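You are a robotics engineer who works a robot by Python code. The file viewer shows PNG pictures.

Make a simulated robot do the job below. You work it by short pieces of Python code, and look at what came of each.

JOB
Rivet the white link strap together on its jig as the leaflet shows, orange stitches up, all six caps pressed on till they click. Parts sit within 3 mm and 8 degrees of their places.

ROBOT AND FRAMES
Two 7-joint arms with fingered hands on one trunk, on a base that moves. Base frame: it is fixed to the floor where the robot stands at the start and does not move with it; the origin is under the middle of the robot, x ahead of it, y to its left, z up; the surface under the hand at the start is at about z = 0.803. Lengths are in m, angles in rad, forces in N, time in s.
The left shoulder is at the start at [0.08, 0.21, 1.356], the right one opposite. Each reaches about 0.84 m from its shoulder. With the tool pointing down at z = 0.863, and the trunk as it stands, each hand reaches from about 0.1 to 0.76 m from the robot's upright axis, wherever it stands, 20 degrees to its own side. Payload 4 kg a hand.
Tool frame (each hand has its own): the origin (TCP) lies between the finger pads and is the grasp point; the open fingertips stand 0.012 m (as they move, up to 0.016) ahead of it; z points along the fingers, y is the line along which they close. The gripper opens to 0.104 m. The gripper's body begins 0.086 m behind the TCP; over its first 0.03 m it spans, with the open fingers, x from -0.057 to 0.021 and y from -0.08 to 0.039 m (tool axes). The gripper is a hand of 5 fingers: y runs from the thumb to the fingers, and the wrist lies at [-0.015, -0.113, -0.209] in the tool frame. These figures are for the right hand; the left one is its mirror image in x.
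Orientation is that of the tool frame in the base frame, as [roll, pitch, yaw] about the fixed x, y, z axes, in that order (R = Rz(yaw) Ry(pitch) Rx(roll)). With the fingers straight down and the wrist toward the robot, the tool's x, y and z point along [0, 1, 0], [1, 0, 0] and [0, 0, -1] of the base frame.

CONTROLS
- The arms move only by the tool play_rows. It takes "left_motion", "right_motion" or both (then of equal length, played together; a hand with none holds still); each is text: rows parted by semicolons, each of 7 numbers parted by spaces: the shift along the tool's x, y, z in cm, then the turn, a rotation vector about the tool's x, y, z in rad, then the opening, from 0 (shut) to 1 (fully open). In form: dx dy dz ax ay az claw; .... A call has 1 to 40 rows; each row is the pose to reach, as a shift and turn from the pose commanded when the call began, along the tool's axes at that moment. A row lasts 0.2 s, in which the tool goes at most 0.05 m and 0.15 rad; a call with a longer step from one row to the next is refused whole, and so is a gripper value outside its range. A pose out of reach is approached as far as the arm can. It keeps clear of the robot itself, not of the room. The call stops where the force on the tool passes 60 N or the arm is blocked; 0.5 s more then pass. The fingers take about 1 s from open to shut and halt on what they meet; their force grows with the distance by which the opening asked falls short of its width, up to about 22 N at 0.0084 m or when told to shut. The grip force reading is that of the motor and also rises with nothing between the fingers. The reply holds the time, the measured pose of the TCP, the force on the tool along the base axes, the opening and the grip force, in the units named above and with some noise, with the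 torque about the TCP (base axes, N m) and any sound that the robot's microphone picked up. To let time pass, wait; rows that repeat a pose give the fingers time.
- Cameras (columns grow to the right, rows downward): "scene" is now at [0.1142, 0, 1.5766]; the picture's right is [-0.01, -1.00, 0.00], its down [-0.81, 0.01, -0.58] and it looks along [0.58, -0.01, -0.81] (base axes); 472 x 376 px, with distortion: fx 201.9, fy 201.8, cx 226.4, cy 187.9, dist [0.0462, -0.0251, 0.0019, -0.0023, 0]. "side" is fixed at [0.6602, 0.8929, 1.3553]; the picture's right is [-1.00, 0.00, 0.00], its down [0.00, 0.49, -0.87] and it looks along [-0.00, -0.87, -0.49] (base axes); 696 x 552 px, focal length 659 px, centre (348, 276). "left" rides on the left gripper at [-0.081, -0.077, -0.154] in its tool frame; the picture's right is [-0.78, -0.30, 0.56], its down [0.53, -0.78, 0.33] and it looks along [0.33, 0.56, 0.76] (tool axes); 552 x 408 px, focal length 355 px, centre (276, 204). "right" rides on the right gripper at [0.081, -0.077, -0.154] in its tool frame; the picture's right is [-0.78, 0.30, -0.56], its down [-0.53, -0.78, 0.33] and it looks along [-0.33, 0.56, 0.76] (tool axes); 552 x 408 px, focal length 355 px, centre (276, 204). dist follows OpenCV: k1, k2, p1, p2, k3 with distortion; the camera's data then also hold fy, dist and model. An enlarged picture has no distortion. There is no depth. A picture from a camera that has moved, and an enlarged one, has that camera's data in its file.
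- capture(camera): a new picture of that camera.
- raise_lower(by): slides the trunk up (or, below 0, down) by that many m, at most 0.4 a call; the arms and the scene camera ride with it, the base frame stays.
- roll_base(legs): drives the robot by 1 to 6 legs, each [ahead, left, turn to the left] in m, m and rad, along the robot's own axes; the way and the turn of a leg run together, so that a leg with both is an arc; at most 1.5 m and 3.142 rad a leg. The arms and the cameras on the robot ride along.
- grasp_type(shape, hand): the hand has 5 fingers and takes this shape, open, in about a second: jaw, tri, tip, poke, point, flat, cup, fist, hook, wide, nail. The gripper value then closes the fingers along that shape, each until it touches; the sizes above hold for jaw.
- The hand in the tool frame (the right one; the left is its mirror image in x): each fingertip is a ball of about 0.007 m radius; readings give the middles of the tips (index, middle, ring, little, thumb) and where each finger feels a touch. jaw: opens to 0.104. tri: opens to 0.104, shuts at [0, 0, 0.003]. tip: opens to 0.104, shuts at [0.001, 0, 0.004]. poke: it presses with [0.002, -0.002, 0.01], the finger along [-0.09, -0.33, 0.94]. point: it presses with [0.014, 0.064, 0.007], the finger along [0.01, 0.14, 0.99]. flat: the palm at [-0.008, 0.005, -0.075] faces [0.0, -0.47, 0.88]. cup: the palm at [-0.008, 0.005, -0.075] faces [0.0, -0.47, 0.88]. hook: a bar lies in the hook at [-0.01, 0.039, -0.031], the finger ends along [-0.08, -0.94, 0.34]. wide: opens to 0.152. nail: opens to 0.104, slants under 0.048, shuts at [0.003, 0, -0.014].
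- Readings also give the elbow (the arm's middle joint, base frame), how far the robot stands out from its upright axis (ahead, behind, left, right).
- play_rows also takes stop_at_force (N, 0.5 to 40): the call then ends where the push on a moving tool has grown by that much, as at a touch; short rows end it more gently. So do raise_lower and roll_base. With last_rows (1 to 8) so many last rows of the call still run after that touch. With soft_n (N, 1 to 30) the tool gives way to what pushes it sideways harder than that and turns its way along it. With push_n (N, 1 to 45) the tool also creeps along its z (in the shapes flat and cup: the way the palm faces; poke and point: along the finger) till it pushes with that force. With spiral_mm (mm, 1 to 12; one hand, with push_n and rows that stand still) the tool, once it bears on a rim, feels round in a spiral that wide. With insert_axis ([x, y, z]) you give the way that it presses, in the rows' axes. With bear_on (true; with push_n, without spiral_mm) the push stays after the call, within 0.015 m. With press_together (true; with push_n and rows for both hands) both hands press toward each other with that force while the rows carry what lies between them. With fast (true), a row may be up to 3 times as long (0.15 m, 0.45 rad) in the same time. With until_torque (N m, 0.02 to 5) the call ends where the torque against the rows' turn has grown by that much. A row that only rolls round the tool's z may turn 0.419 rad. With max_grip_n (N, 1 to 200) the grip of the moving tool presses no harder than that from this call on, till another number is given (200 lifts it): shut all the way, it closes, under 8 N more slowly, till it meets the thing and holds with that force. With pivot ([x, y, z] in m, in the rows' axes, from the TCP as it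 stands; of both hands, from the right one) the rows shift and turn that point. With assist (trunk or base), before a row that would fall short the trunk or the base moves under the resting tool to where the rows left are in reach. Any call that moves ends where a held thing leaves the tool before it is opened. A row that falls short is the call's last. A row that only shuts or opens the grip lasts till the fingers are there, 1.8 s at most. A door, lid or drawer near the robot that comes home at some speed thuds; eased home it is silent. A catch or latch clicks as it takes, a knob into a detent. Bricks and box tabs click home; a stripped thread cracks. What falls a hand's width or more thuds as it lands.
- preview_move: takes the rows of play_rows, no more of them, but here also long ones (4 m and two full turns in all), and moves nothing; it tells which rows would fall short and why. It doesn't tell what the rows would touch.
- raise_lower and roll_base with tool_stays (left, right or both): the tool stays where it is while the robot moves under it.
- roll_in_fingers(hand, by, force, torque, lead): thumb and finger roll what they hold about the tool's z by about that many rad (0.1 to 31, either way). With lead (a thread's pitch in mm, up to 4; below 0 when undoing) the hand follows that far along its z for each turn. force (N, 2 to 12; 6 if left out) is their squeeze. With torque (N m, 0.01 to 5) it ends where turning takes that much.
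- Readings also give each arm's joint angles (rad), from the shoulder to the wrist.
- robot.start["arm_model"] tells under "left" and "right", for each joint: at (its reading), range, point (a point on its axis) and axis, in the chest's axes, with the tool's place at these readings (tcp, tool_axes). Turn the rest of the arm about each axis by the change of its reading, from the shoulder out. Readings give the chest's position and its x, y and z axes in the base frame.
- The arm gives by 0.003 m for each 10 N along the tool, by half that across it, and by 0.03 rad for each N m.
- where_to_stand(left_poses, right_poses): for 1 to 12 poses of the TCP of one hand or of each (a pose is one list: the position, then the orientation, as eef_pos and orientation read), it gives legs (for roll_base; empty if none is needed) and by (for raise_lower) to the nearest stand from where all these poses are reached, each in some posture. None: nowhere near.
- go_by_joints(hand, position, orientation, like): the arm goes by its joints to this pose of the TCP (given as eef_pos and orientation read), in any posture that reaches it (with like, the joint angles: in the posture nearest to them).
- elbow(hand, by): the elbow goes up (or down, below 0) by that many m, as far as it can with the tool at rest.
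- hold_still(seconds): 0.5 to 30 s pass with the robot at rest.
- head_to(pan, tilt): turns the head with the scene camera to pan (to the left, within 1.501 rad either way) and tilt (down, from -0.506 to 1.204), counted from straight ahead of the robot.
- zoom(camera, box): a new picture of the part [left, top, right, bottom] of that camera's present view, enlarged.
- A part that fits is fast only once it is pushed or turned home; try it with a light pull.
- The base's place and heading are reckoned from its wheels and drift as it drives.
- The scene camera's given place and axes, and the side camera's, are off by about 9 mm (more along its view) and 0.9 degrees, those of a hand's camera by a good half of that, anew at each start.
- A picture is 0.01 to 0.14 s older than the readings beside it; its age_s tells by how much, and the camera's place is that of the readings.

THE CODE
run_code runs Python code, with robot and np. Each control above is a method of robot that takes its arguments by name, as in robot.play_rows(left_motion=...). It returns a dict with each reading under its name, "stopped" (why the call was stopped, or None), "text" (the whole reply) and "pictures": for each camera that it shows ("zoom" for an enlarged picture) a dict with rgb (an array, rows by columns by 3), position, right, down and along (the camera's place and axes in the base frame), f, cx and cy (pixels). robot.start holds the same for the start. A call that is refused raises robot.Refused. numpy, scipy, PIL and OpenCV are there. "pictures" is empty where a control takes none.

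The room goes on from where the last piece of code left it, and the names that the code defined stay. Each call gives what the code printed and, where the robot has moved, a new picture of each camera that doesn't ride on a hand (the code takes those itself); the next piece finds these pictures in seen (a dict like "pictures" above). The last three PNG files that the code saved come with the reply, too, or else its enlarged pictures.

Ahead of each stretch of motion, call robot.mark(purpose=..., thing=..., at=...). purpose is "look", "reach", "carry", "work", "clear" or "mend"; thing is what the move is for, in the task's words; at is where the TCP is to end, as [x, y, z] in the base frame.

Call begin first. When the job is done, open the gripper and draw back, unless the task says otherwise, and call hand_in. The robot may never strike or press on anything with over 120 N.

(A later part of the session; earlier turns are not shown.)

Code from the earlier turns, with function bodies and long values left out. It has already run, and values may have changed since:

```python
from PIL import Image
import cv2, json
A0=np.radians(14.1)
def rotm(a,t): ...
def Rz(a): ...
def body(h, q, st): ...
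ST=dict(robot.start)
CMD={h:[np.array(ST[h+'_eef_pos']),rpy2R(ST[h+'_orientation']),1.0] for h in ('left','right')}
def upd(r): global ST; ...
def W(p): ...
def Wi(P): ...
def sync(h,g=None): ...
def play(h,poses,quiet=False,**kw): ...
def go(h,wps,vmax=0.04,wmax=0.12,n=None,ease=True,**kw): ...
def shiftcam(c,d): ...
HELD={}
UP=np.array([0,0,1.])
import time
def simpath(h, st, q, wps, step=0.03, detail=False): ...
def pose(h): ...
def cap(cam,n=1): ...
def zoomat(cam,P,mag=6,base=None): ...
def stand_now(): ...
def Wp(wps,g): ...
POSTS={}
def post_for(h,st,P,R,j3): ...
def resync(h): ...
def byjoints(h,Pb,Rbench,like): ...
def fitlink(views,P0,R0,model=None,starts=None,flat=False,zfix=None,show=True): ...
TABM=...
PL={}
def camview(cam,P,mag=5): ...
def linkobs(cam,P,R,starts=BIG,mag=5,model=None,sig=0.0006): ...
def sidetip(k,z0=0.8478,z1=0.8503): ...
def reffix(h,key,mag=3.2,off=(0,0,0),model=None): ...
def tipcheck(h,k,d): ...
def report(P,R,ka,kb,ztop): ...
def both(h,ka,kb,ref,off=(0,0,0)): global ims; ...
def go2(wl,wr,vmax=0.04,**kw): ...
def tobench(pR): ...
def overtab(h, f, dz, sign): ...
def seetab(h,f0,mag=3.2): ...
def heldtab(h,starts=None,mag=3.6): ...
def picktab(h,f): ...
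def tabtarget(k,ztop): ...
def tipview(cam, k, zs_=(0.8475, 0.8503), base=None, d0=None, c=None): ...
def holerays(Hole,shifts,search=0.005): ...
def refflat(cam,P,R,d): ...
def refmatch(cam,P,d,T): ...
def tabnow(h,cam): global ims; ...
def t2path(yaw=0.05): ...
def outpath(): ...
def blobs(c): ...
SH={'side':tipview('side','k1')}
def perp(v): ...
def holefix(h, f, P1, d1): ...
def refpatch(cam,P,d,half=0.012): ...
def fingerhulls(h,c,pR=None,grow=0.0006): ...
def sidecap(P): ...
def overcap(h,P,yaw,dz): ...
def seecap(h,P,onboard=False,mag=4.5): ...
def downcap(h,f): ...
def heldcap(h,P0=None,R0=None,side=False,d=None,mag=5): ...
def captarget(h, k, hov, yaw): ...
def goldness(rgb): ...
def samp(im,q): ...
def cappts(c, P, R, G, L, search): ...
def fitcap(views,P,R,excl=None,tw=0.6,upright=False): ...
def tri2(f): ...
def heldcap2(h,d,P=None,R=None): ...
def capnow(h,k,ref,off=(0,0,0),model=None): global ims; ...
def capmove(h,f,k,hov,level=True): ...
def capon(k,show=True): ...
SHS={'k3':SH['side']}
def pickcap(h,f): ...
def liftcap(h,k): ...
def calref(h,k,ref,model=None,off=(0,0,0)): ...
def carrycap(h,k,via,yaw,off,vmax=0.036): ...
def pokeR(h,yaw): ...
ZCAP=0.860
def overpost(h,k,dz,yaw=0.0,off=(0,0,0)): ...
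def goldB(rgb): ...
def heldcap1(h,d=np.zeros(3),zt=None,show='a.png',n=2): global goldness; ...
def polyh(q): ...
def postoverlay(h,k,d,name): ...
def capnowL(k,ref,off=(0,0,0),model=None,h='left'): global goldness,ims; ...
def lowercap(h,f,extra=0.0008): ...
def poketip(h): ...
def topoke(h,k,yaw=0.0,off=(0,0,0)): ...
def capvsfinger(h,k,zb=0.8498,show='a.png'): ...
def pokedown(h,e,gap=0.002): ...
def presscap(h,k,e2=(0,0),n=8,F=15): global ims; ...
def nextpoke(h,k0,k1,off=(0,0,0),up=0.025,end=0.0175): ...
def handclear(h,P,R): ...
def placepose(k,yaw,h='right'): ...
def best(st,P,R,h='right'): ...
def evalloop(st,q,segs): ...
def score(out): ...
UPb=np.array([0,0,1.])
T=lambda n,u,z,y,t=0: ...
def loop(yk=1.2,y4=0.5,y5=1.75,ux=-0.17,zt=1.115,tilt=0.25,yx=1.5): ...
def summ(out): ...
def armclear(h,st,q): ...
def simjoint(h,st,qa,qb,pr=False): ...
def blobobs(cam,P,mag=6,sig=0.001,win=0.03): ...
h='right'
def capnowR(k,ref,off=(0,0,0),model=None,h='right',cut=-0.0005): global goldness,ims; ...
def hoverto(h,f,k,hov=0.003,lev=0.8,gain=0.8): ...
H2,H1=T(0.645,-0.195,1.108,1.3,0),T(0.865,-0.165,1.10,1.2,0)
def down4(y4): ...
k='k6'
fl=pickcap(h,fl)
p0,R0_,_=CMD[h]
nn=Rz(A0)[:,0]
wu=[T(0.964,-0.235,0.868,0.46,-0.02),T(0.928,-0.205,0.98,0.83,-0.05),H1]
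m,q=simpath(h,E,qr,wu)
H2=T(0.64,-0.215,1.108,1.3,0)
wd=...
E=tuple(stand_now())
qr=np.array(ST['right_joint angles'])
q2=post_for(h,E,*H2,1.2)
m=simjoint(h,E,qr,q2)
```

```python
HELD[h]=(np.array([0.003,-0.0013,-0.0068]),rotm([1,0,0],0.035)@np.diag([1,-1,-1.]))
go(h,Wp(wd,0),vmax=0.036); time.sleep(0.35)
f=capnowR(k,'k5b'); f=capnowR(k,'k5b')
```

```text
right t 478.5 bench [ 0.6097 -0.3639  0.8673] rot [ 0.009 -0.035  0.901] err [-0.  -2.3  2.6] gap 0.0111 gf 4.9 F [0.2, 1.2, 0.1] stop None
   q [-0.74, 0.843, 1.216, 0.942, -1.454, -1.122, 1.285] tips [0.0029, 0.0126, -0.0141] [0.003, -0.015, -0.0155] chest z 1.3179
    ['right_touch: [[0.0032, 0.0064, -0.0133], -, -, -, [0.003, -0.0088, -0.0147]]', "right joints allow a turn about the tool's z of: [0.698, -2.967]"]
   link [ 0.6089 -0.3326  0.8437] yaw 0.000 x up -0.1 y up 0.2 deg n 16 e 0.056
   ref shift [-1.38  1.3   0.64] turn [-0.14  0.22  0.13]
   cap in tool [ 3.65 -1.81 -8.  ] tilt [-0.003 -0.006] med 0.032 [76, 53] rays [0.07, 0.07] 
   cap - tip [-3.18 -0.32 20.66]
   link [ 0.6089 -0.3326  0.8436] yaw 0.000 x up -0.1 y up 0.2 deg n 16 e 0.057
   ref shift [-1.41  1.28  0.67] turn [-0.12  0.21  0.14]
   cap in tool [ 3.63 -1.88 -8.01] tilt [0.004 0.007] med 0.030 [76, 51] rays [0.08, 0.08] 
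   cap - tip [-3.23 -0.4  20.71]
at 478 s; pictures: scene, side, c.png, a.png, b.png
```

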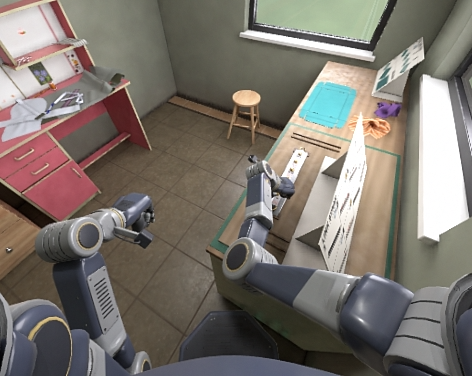

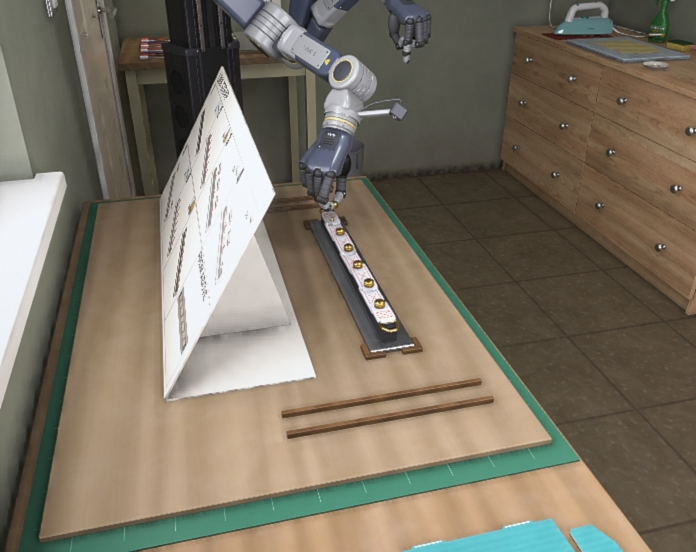

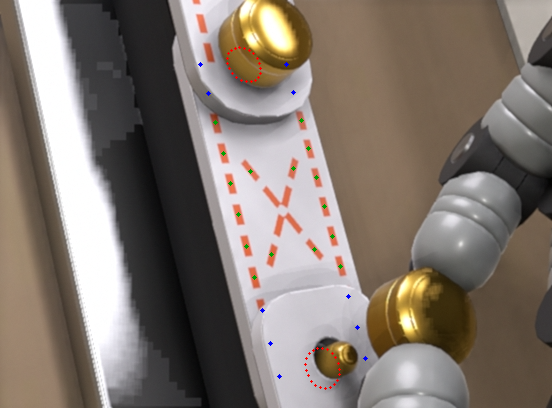

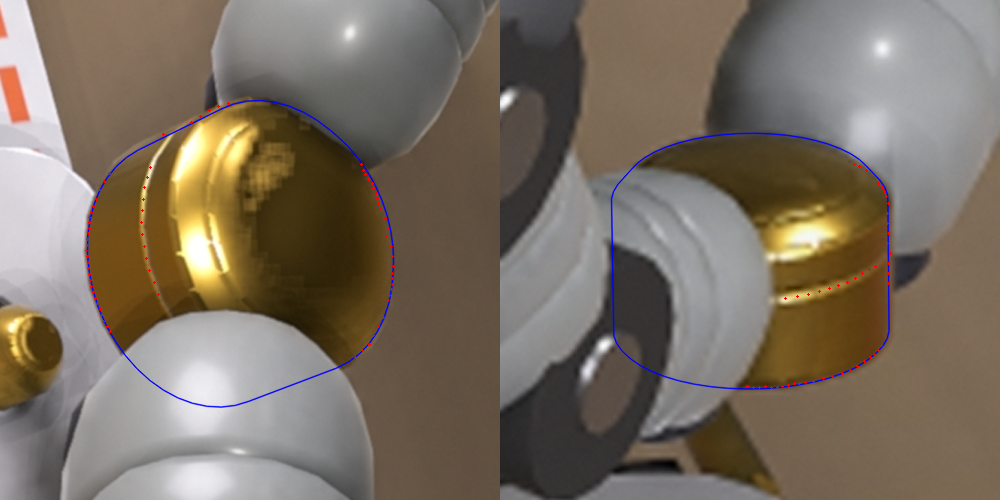

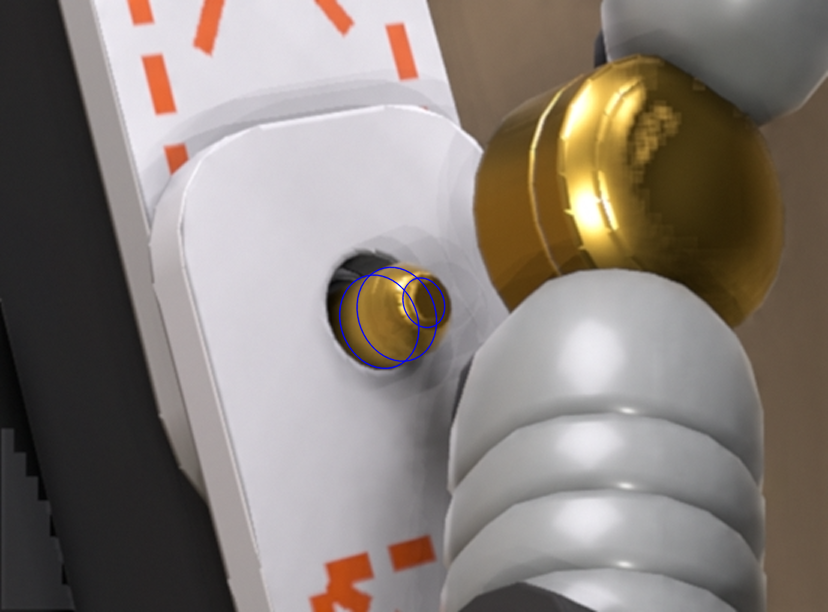

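```python
hoverto(h,f,k,gain=0.9); f=capnowR(k,'k5b')
```

```text
right t 479.7 bench [ 0.6147 -0.3615  0.8475] rot [ 0.018 -0.035  0.897] err [1.6 0.2 0.5] gap 0.0111 gf 4.6 F [0.9, 0.6, 0.1] stop None
   q [-0.717, 0.813, 1.208, 0.901, -1.452, -1.086, 1.33] tips [0.0029, 0.0126, -0.0141] [0.003, -0.015, -0.0155] chest z 1.3179
    ['right_touch: [[0.0032, 0.0066, -0.013], -, -, -, [0.0034, -0.0094, -0.0152]]', "right joints allow a turn about the tool's z of: [0.698, -2.967]"]
   link [ 0.6091 -0.3333  0.8444] yaw 0.001 x up -0.0 y up 0.3 deg n 15 e 0.055
   ref shift [-1.62  2.   -0.15] turn [-0.01  0.29  0.21]
   cap in tool [ 3.63 -2.05 -8.16] tilt [0.017 0.008] med 0.043 [76, 49] rays [0.02, 0.02] 
   cap - tip [0.32 0.56 1.87]
at 480 s; pictures: scene, side, c.png, a.png, b.png
```

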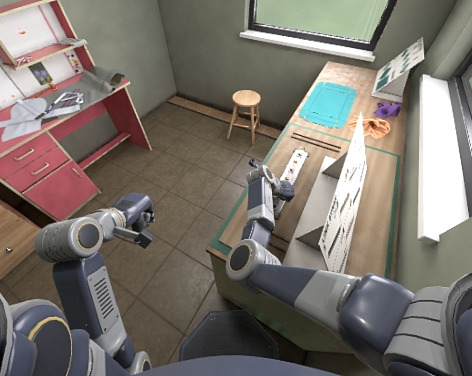

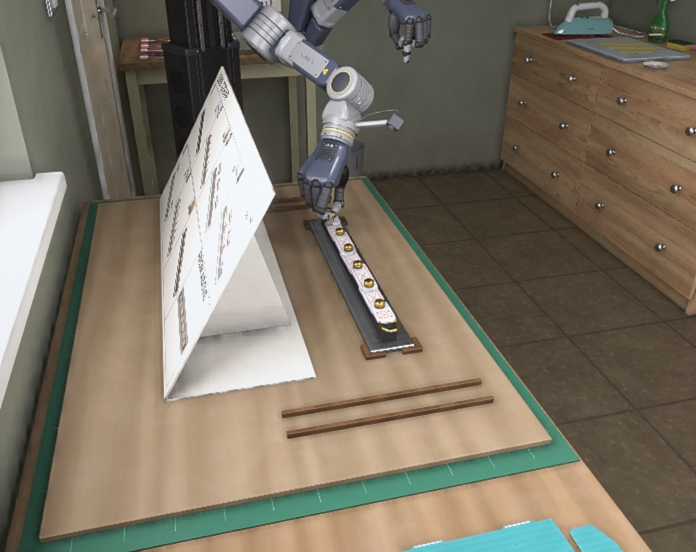

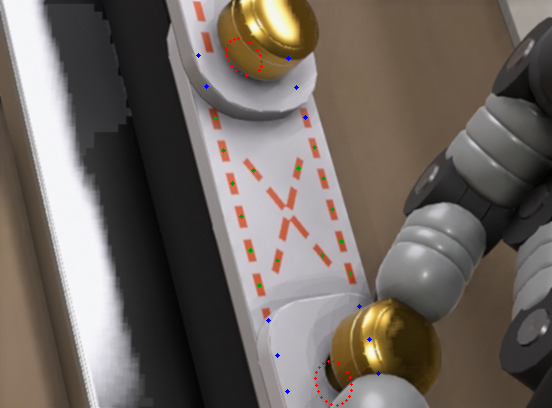

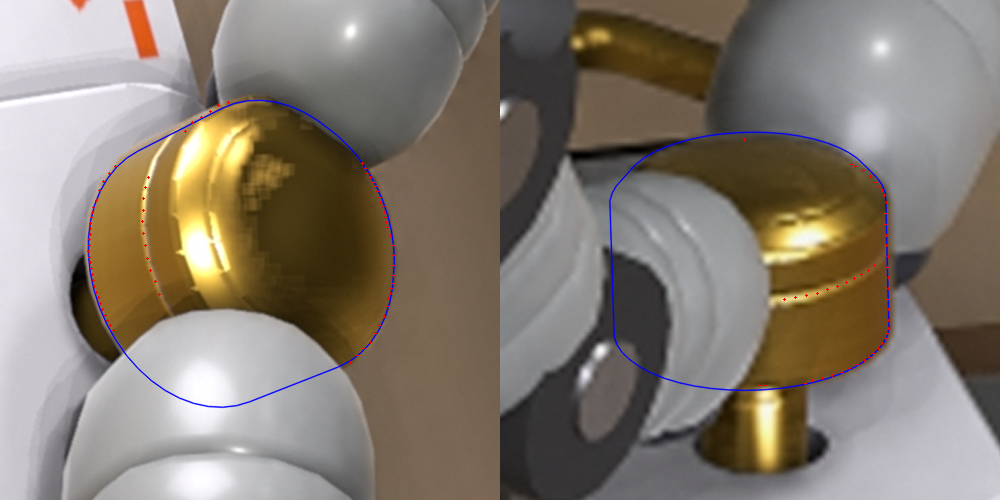

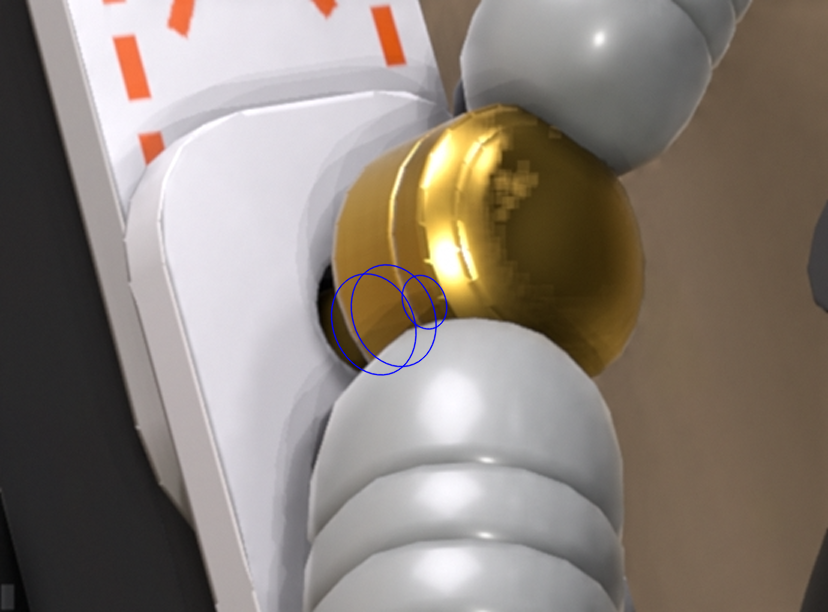

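```python
lowercap(h,f,extra=0.0004); f=capnowR(k,'k5b')
```

```text
right t 480.9 bench [ 0.6135 -0.3624  0.8423] rot [ 0.018 -0.035  0.897] err [ 0.7 -0.6  0.8] gap 0.0112 gf 4.4 F [-0.5, -0.2, 1.8] stop None
   q [-0.709, 0.808, 1.203, 0.878, -1.456, -1.079, 1.349] tips [0.0029, 0.0126, -0.0141] [0.003, -0.015, -0.0155] chest z 1.318
    ['right_touch: [[0.0023, 0.0071, -0.0129], -, -, -, [0.0031, -0.0082, -0.0149]]', "right joints allow a turn about the tool's z of: [0.698, -2.793]"]
   link [ 0.6094 -0.3326  0.8444] yaw 0.001 x up 0.1 y up 0.2 deg n 15 e 0.060
   ref shift [-1.89  1.33 -0.1 ] turn [0.08 0.18 0.17]
   cap in tool [ 3.45 -2.09 -8.59] tilt [0.003 0.026] med 0.039 [73, 54] rays [0.02, 0.02] 
   cap - tip [-0.03  0.03 -3.89]
at 481 s; pictures: scene, side, c.png, a.png, b.png
```

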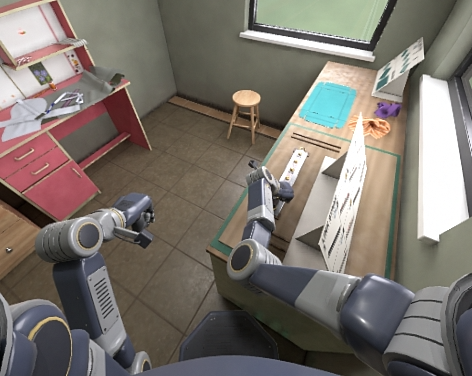

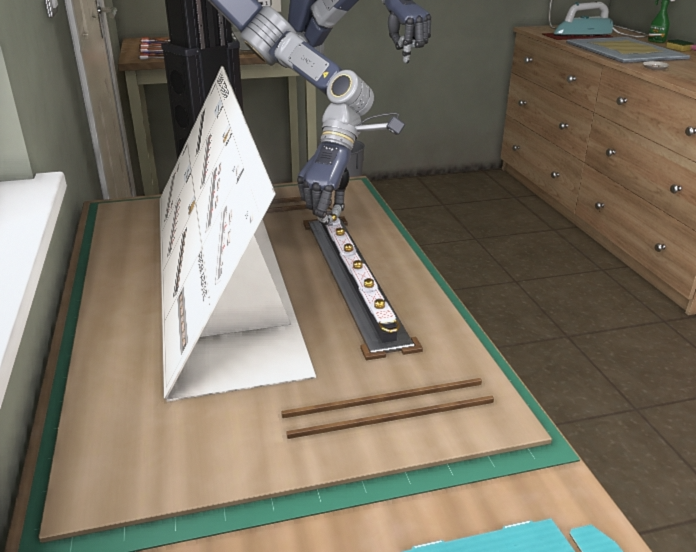

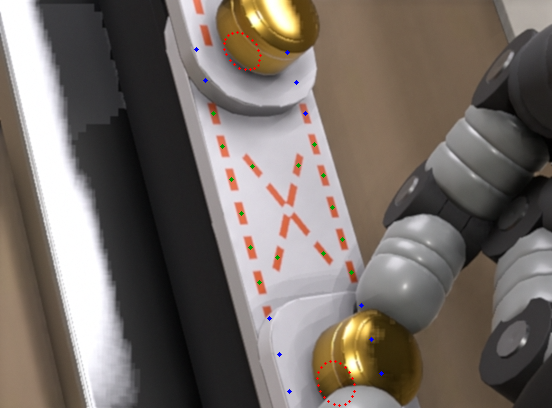

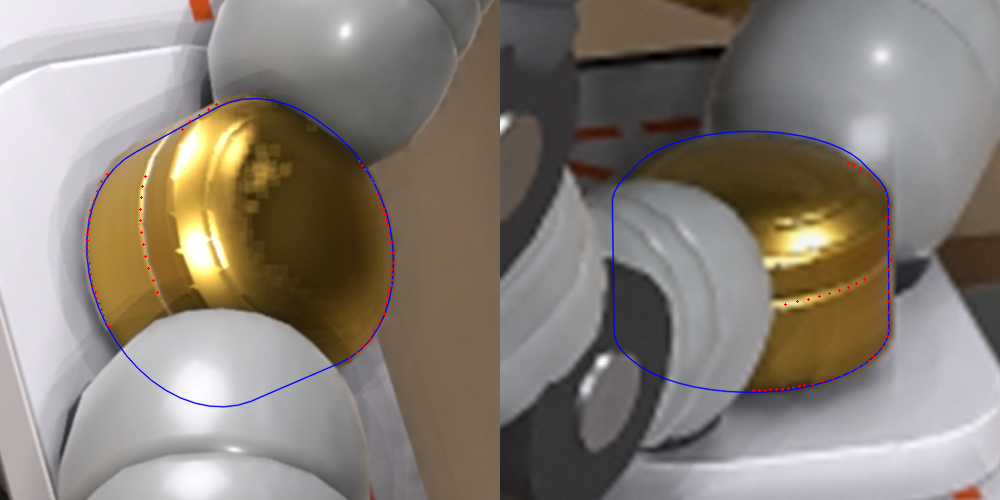

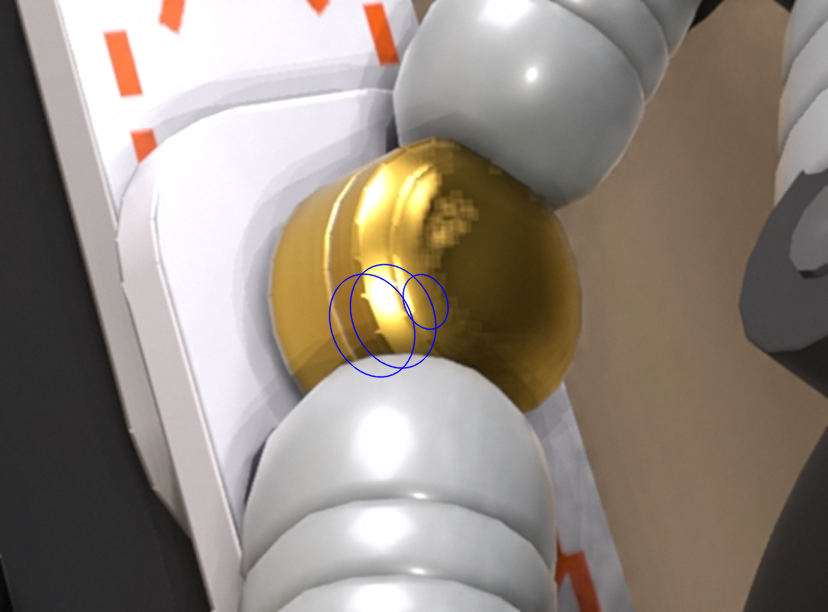

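```python
topoke(h,k,yaw=1.1,off=(0.0005,-0.0005,0))
ims=[]; capon('k6'); Image.fromarray(ims[0]).save('b.png'); e=capvsfinger(h,k)
```

```text
{'leaf': 0.097, 'sill': 0.366, 'wall': 0.166, 'guss': 0.124, 'jm': 0.778, 'err': 0.0, 'table': 0.142}
right t 484.1 bench [ 0.607  -0.3653  0.8864] rot [ 0.268 -0.253  1.091] err [-1.3 -1.  -0.2] gap 0.0285 gf 0.1 F [-0.3, 1.3, 0.1] stop None
   q [-0.977, 0.611, 1.155, 1.143, -1.501, -0.96, 1.401] tips [0.0018, 0.021, -0.0136] [0.0019, -0.0217, -0.014] chest z 1.3176
    ["right joints allow a turn about the tool's z of: [1.571, -4.189]"]
[0.0025, 0.0025, 0.0034]
   k6 cap n -0.43, bottom over the link 0.90 mm tilt [-0.01  -0.019] med 0.07
   cap top - fingertip [  2.81   0.41 -16.74] med 0.04 [96] cap-POST [ 2.9 -0.6  0. ]
at 486 s; pictures: scene, side, b.png, a.png
```

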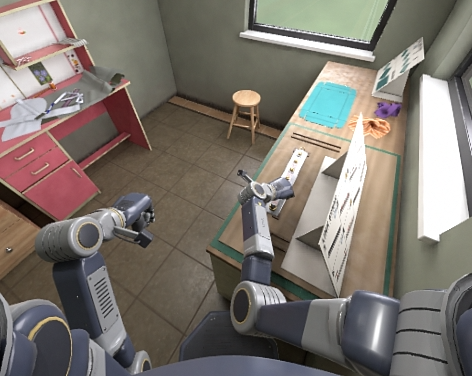

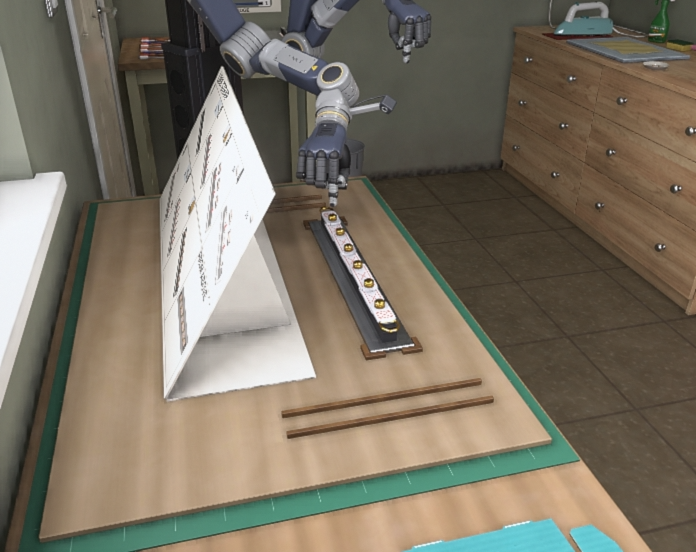

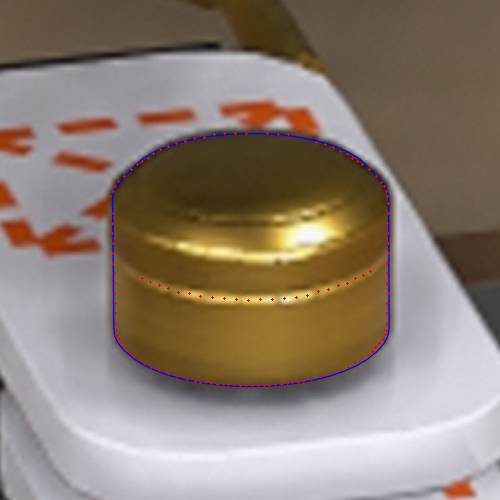

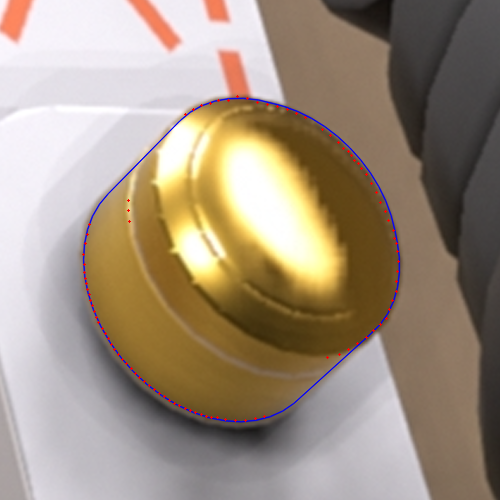

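```python
pokedown(h,e*np.array([0.85,0.85,1])); e=capvsfinger(h,k); P=np.r_[POSTS[k][:2],ZCAP+0.005]; Image.fromarray(zoomat('side',P,10)['rgb']).save('b.png')
```

```text
right t 486.8 bench [ 0.6089 -0.3633  0.8721] rot [ 0.267 -0.251  1.089] err [-2.1  0.5  0.3] gap 0.0 gf 0.0 F [0.7, -0.5, -0.2] stop None
   q [-0.955, 0.597, 1.143, 1.098, -1.513, -0.944, 1.45] tips [0.0033, -0.0004, 0.0033] [0.0074, -0.0044, -0.0412] chest z 1.3176
    ["right joints allow a turn about the tool's z of: [1.571, -4.014]"]
   cap top - fingertip [ 0.68 -1.13 -2.37] med 0.03 [67] cap-POST [1.4 0.2 0. ]
at 487 s; pictures: scene, side, a.png, b.png
```

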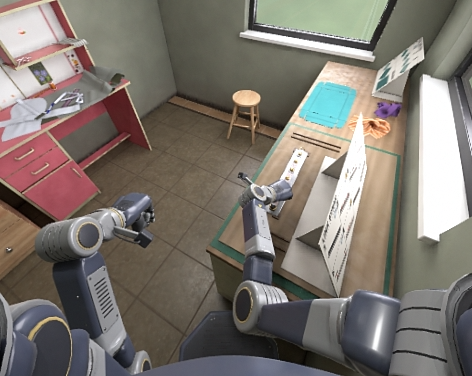

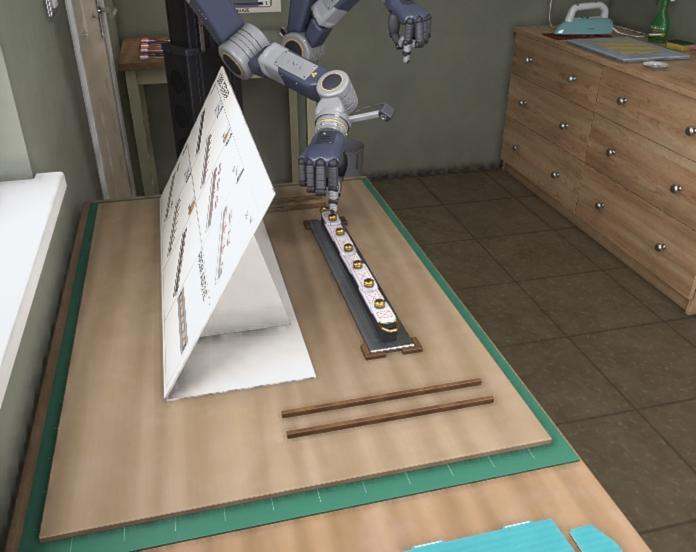

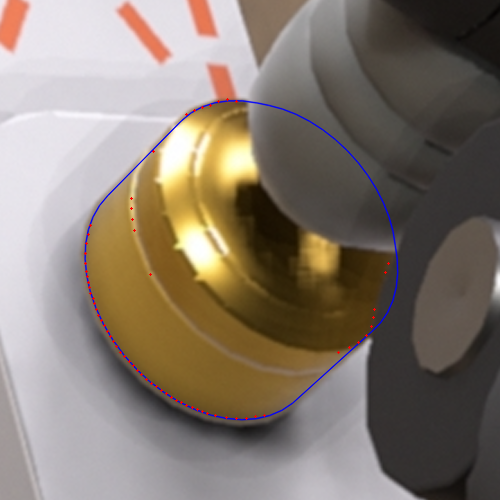

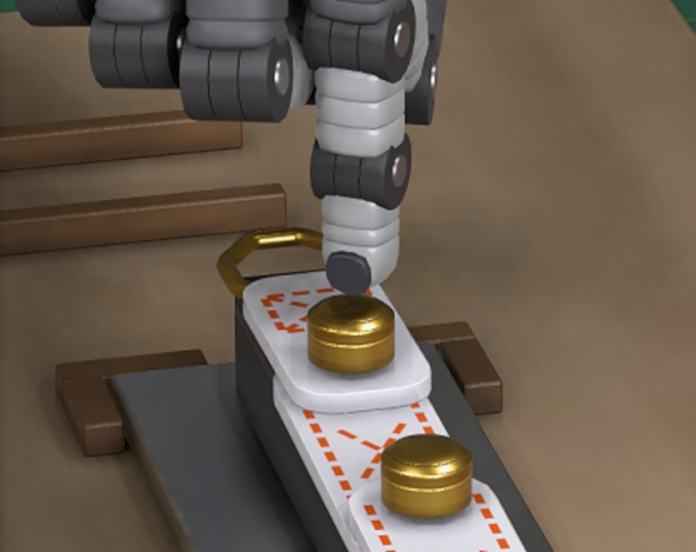

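```python
p0,R0_,g=CMD[h]; e2=Rz(A0)@np.array([0.0018,-0.0003,-0.0008]); play(h,[(p0+e2,R0_,1.0)],quiet=True)
r=presscap(h,k,(0,0))
```

```text
right t 489.2 bench [ 0.6107 -0.3638  0.8661] rot [ 0.276 -0.256  1.088] err [0. 0. 0.] gap 0.0 gf 0.1 F [0.2, 0.3, 13.1] stop None
   q [-0.942, 0.585, 1.129, 1.072, -1.527, -0.935, 1.489] tips [0.0021, 0.0, 0.0029] [0.0074, -0.0044, -0.0412] chest z 1.3183
    ['right_touch: [[0.0019, 0.0029, 0.0087], -, -, -, -]', "right joints allow a turn about the tool's z of: [1.396, -3.84]", 'heard: snap']
{'k4': True, 'k3': True, 'k1': True, 'k2': True, 'k6': True}
at 489 s; pictures: scene, side, b.png
```

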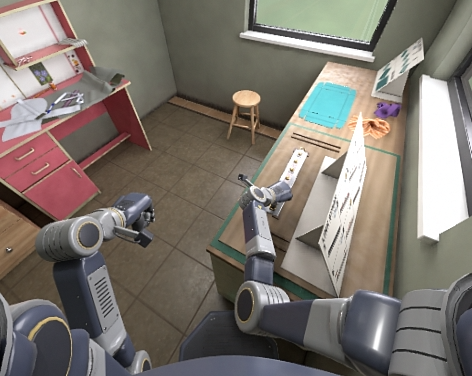

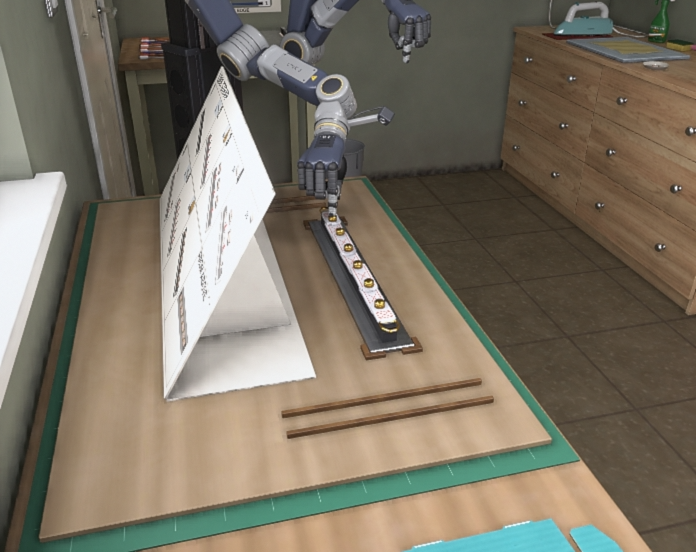

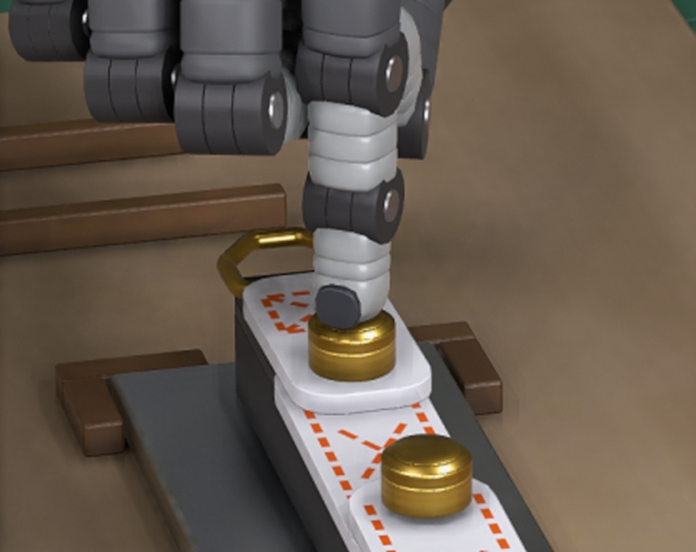

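```python
m=simpath(h,stand_now(),np.array(ST['right_joint angles']),[overpost(h,'k6',0.012,1.1),overpost(h,'k5',0.012,1.1),overpost(h,'k5',-0.002,1.1)])[0]; print(m); assert m['leaf']>0.03
k='k5'; nextpoke(h,'k6','k5',off=(0,0,0),up=0.024,end=0.016)
e=capvsfinger(h,k); P=np.r_[POSTS[k][:2],ZCAP+0.005]; Image.fromarray(zoomat('side',P,10)['rgb']).save('b.png')
```

```text
{'leaf': 0.08, 'sill': 0.368, 'wall': 0.165, 'guss': 0.119, 'jm': 0.734, 'err': 0.0, 'table': 0.142}
right t 490.8 bench [ 0.6112 -0.3033  0.8763] rot [ 0.267 -0.25   1.091] err [-0.4  0.4 -5.8] gap 0.0 gf 0.0 F [-0.8, 0.0, 0.3] stop None
   q [-0.686, 0.703, 1.04, 0.904, -1.588, -0.862, 1.449] tips [0.003, 0.0001, 0.0026] [0.0065, -0.0039, -0.0413] chest z 1.3176
    ["right joints allow a turn about the tool's z of: [0.873, -2.967]"]
   cap top - fingertip [-1.72 -2.17 -4.62] med 0.05 [91] cap-POST [0.4 0.2 0. ]
at 491 s; pictures: scene, side, a.png, b.png
```

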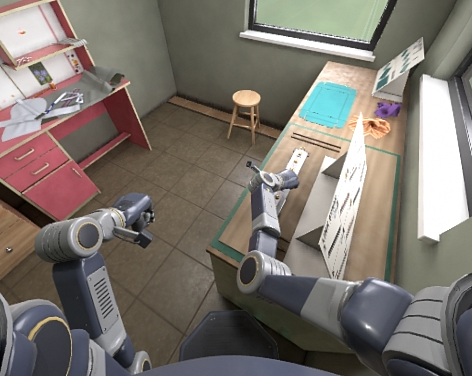

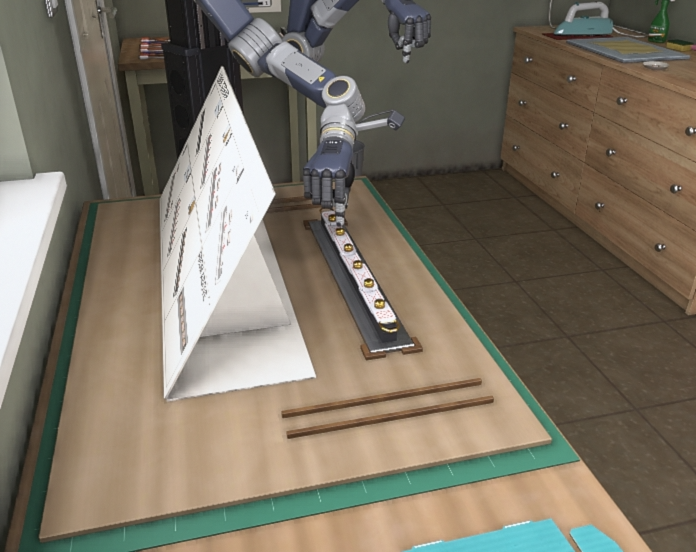

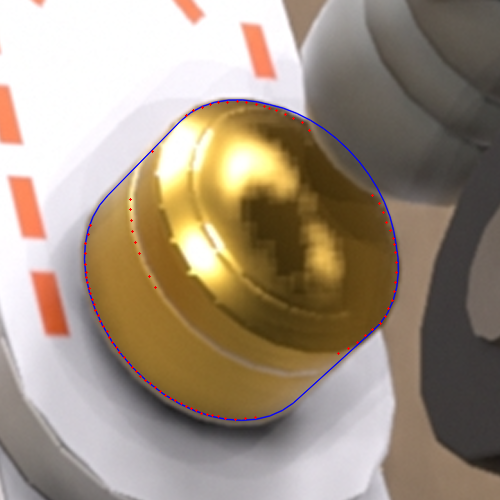

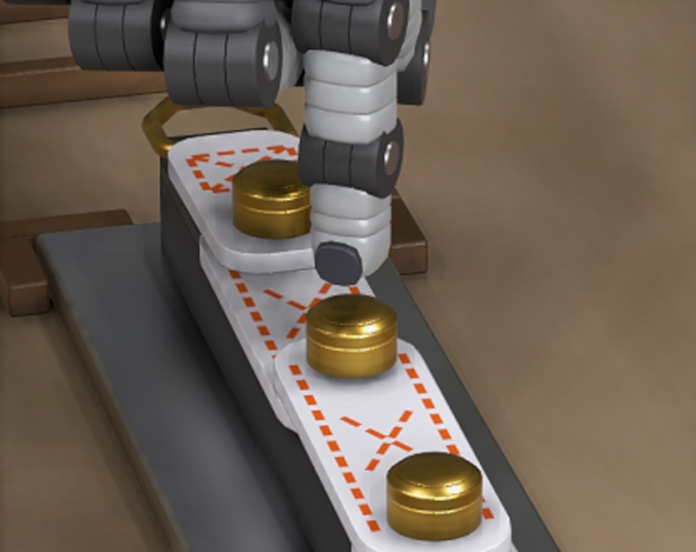

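```python
p0,R0_,g=CMD[h]; e2=Rz(A0)@np.array([-0.0003,-0.0013,-0.0027]); play(h,[(p0+e2,R0_,1.0)],quiet=True)
r=presscap(h,k,(0,0))
```

```text
right t 493.2 bench [ 0.6098 -0.3042  0.8653] rot [ 0.279 -0.258  1.089] err [0. 0. 0.] gap 0.0 gf 0.0 F [1.5, -1.4, 15.8] stop None
   q [-0.668, 0.689, 1.012, 0.86, -1.614, -0.857, 1.513] tips [0.0021, 0.0014, 0.0031] [0.0065, -0.0039, -0.0413] chest z 1.3181
    ['right_touch: [[0.001, 0.003, 0.0099], -, -, -, -]', "right joints allow a turn about the tool's z of: [0.698, -0.524]", 'heard: snap']
{'k4': True, 'k3': True, 'k1': True, 'k2': True, 'k6': True, 'k5': True}
at 493 s; pictures: scene, side, b.png
```

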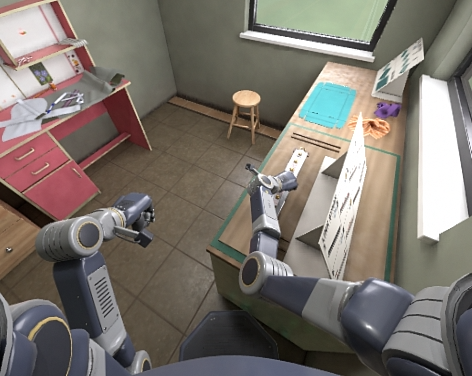

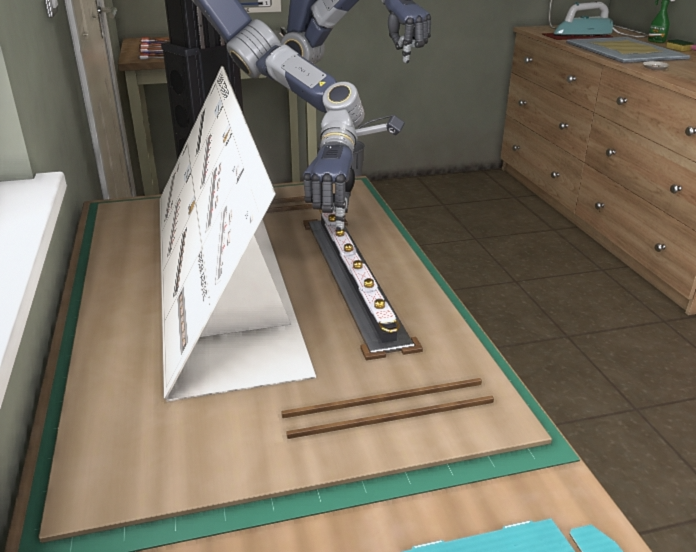

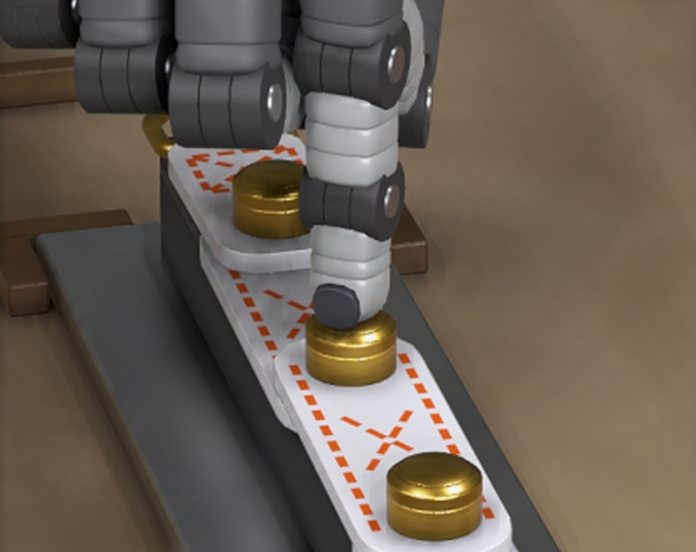

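```python
p0,R0_,_=CMD[h]
w=[(Wi(p0)+[-0.002,-0.002,0.035],Rz(-A0)@R0_),T(0.535,-0.40,1.02,1.7,-0.2)]
m,q=simpath(h,stand_now(),np.array(ST['right_joint angles']),w); E=tuple(stand_now())
SL=body('left',np.array(ST['left_joint angles']),E)[2]; SR=body('right',q,E)[2]; dl=(np.linalg.norm(SL[:,None,:3]-SR[None,:,:3],axis=2)-SL[:,None,3]-SR[None,:,3]).min(); print(m,np.round(q,2),dl)
assert m['leaf']>0.04 and dl>0.05 and m['err']<0.002
robot.mark(purpose='clear',thing='link strap',at=list(W(w[-1][0])))
go(h,Wp(w,1.0),vmax=0.036); sync(h); time.sleep(0.3)
ims=[]
for kk in ('k1','k2','k3','k4','k5','k6'): capon(kk)
Image.fromarray(np.vstack([np.hstack(ims[:3]),np.hstack(ims[3:])])).resize((1200,800)).save('a.png')
Pm=np.r_[(POSTS['k3'][:2]+POSTS['k4'][:2])/2,0.848]
Image.fromarray(zoomat('side',Pm,3.4)['rgb']).save('b.png'); Image.fromarray(cv2.resize(cap('right')['rgb'],None,fx=2,fy=2,interpolation=cv2.INTER_CUBIC)).save('c.png')
```

```text
{'leaf': 0.078, 'sill': 0.369, 'wall': 0.166, 'guss': 0.147, 'jm': 0.76, 'err': 0.0, 'table': 0.141} [-1.06  0.8   1.14  1.55 -0.95 -1.03  0.26] 0.12263538511292996
right t 495.8 bench [ 0.5365 -0.3983  1.0112] rot [ 0.153 -0.141  1.69 ] err [ 1.   2.  -8.8] gap 0.0 gf 0.0 F [-0.7, -0.2, 0.9] stop None
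   q [-1.058, 0.771, 1.129, 1.548, -0.929, -1.051, 0.274] tips [0.0019, 0.0003, 0.003] [0.0065, -0.0039, -0.0413] chest z 1.3184
    ["right joints allow a turn about the tool's z of: [2.269, -3.491]"]
   k1 cap n 0.68, bottom over the link -0.74 mm tilt [ 0.006 -0.027] med 0.05
   k2 cap n -0.40, bottom over the link -0.91 mm tilt [-0.009 -0.018] med 0.07
   k3 cap n 1.00, bottom over the link -0.76 mm tilt [-0.005 -0.032] med 0.05
   k4 cap n 0.74, bottom over the link -0.21 mm tilt [-0.005 -0.032] med 0.05
   k5 cap n -0.45, bottom over the link -0.27 mm tilt [-0.013 -0.032] med 0.06
   k6 cap n -0.38, bottom over the link -0.18 mm tilt [-0.012 -0.029] med 0.07
at 496 s; pictures: scene, side, a.png, b.png, c.png
```

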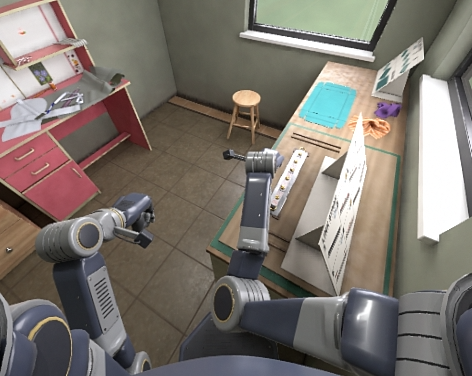

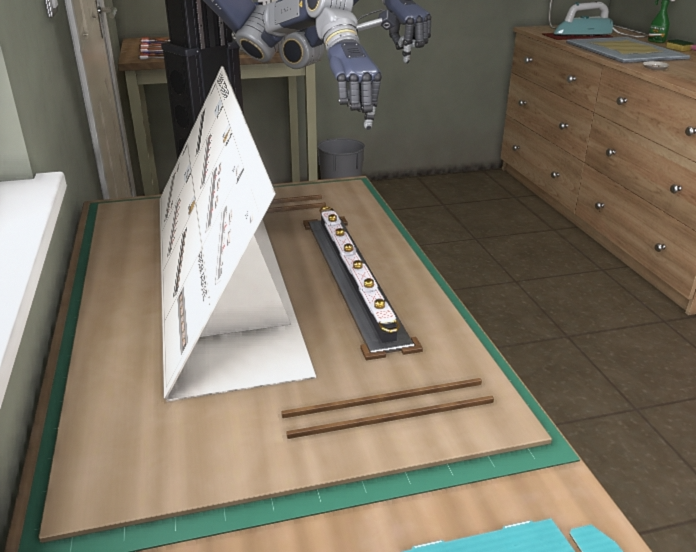

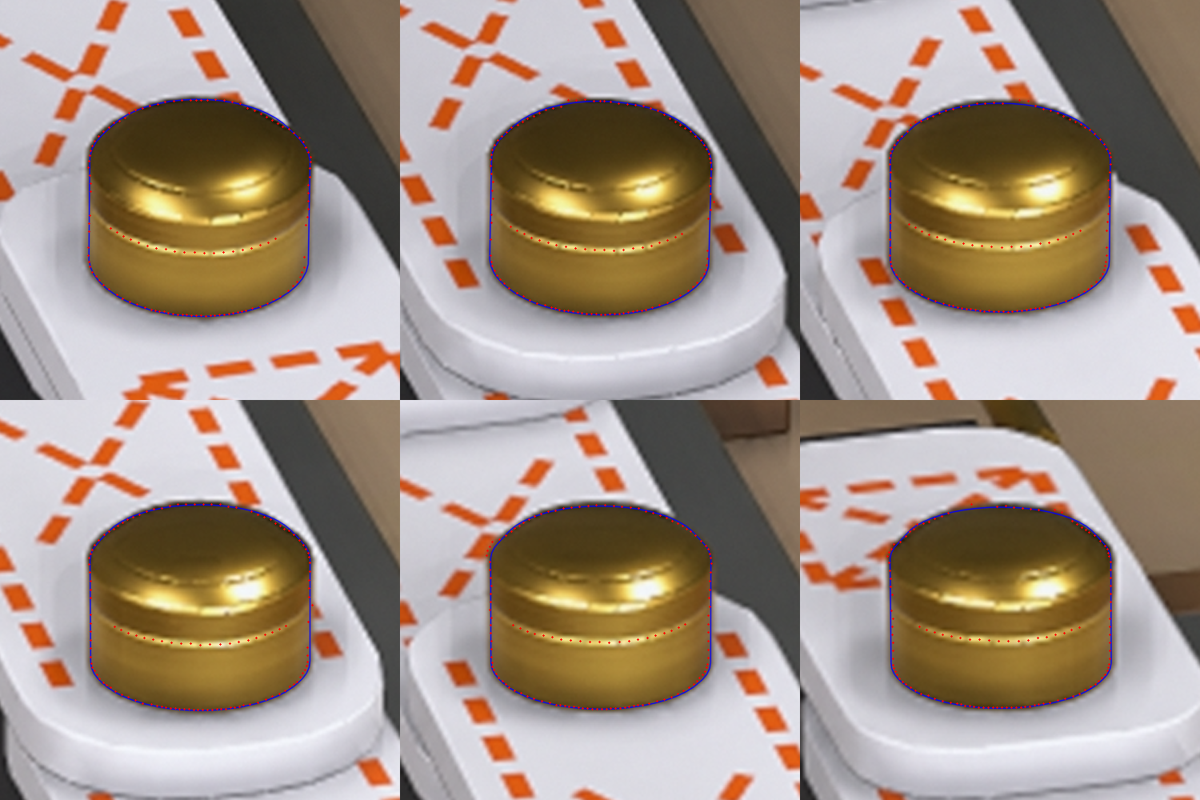

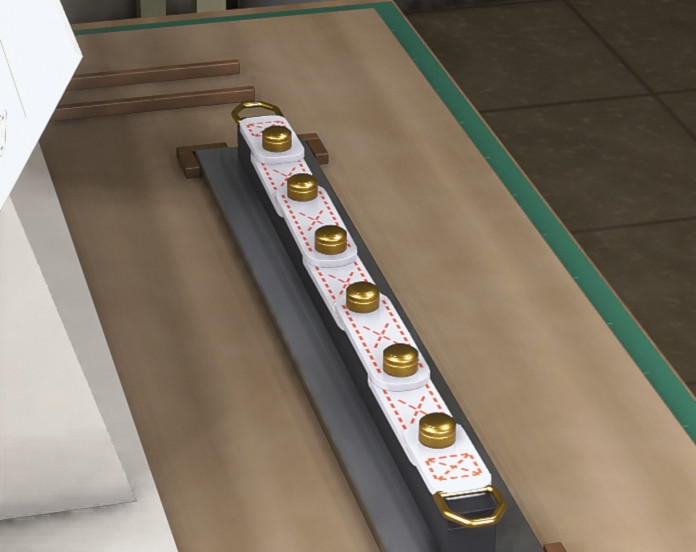

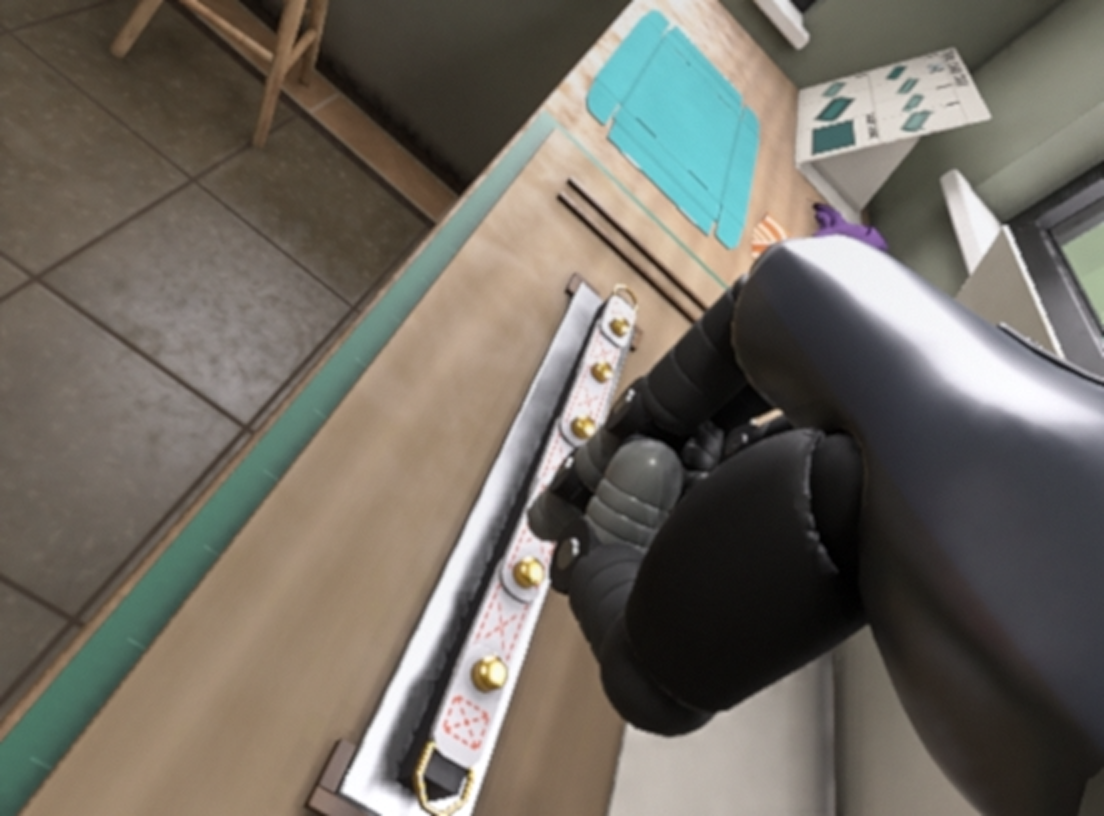

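```python
robot.mark(purpose='clear',thing='link strap',at=list(pose('right')[0]))
upd(robot.grasp_type(shape='jaw',hand='right')); upd(robot.grasp_type(shape='jaw',hand='left')); print(ST['left_finger_gap'],ST['right_finger_gap'])
ims=[]
S9=[(dx,dy,0,0) for dx in(-0.002,0,0.002) for dy in(-0.002,0,0.002)]
items=[(n_,PL[n_][0],PL[n_][1],None,s_) for n_,s_ in (('k1','k1'),('k2','k2'),('k3','k3'),('k4','k4'),('k5','k5'))]+[('tab6',PL['k6'][0],PL['k6'][1],TABM,'k6'),('tab1',np.r_[POSTS['k1'][:2],0.8485],Rz(np.pi)@PL['k6'][1],TABM,'k1')]
nom={'k1':('k1','k2'),'k2':('k2','k3'),'k3':('k3','k4'),'k4':('k4','k5'),'k5':('k5','k6'),'tab6':('k6','k6'),'tab1':('k1','k1')}
for n_,P0,R0,mod,s_ in items:
    c=shiftcam(camview('side',P0,9),SHS[s_]); ff=fitlink([c],P0,R0,flat=True,zfix=P0[2],starts=S9,model=mod,show=False)
    if ff is None: print(n_,'no fit'); continue
    Pn=(POSTS[nom[n_][0]][:2]+POSTS[nom[n_][1]][:2])/2; ax=Rz(-A0)@ff['R'][:,0]
    print(n_,'off mm',np.round(Rz(-A0)[:2,:2]@(ff['P'][:2]-Pn)*1000,1),'turn deg %.1f'%np.degrees(np.arctan(ax[0]/ax[1])),'n',ff['n'],'e %.2f'%ff['e'])
Image.fromarray(zoomat('side',Pm,1.6)['rgb']).save('a.png')
```

```text
0.0927 0.0954
k1 off mm [0.3 0.5] turn deg -0.3 n 13 e 0.04
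k2 off mm [0.5 0.7] turn deg -0.1 n 22 e 0.03
k3 off mm [ 0.8 -4.9] turn deg -0.8 n 10 e 0.02
k4 off mm [0.8 0.3] turn deg 0.8 n 22 e 0.04
k5 off mm [ 0.2 -0.3] turn deg 0.8 n 8 e 0.04
tab6 off mm [-0.9 -0. ] turn deg -0.9 n 9 e 0.07
tab1 off mm [0.8 0.4] turn deg -0.2 n 15 e 0.04
at 504 s; pictures: scene, side, a.png
```

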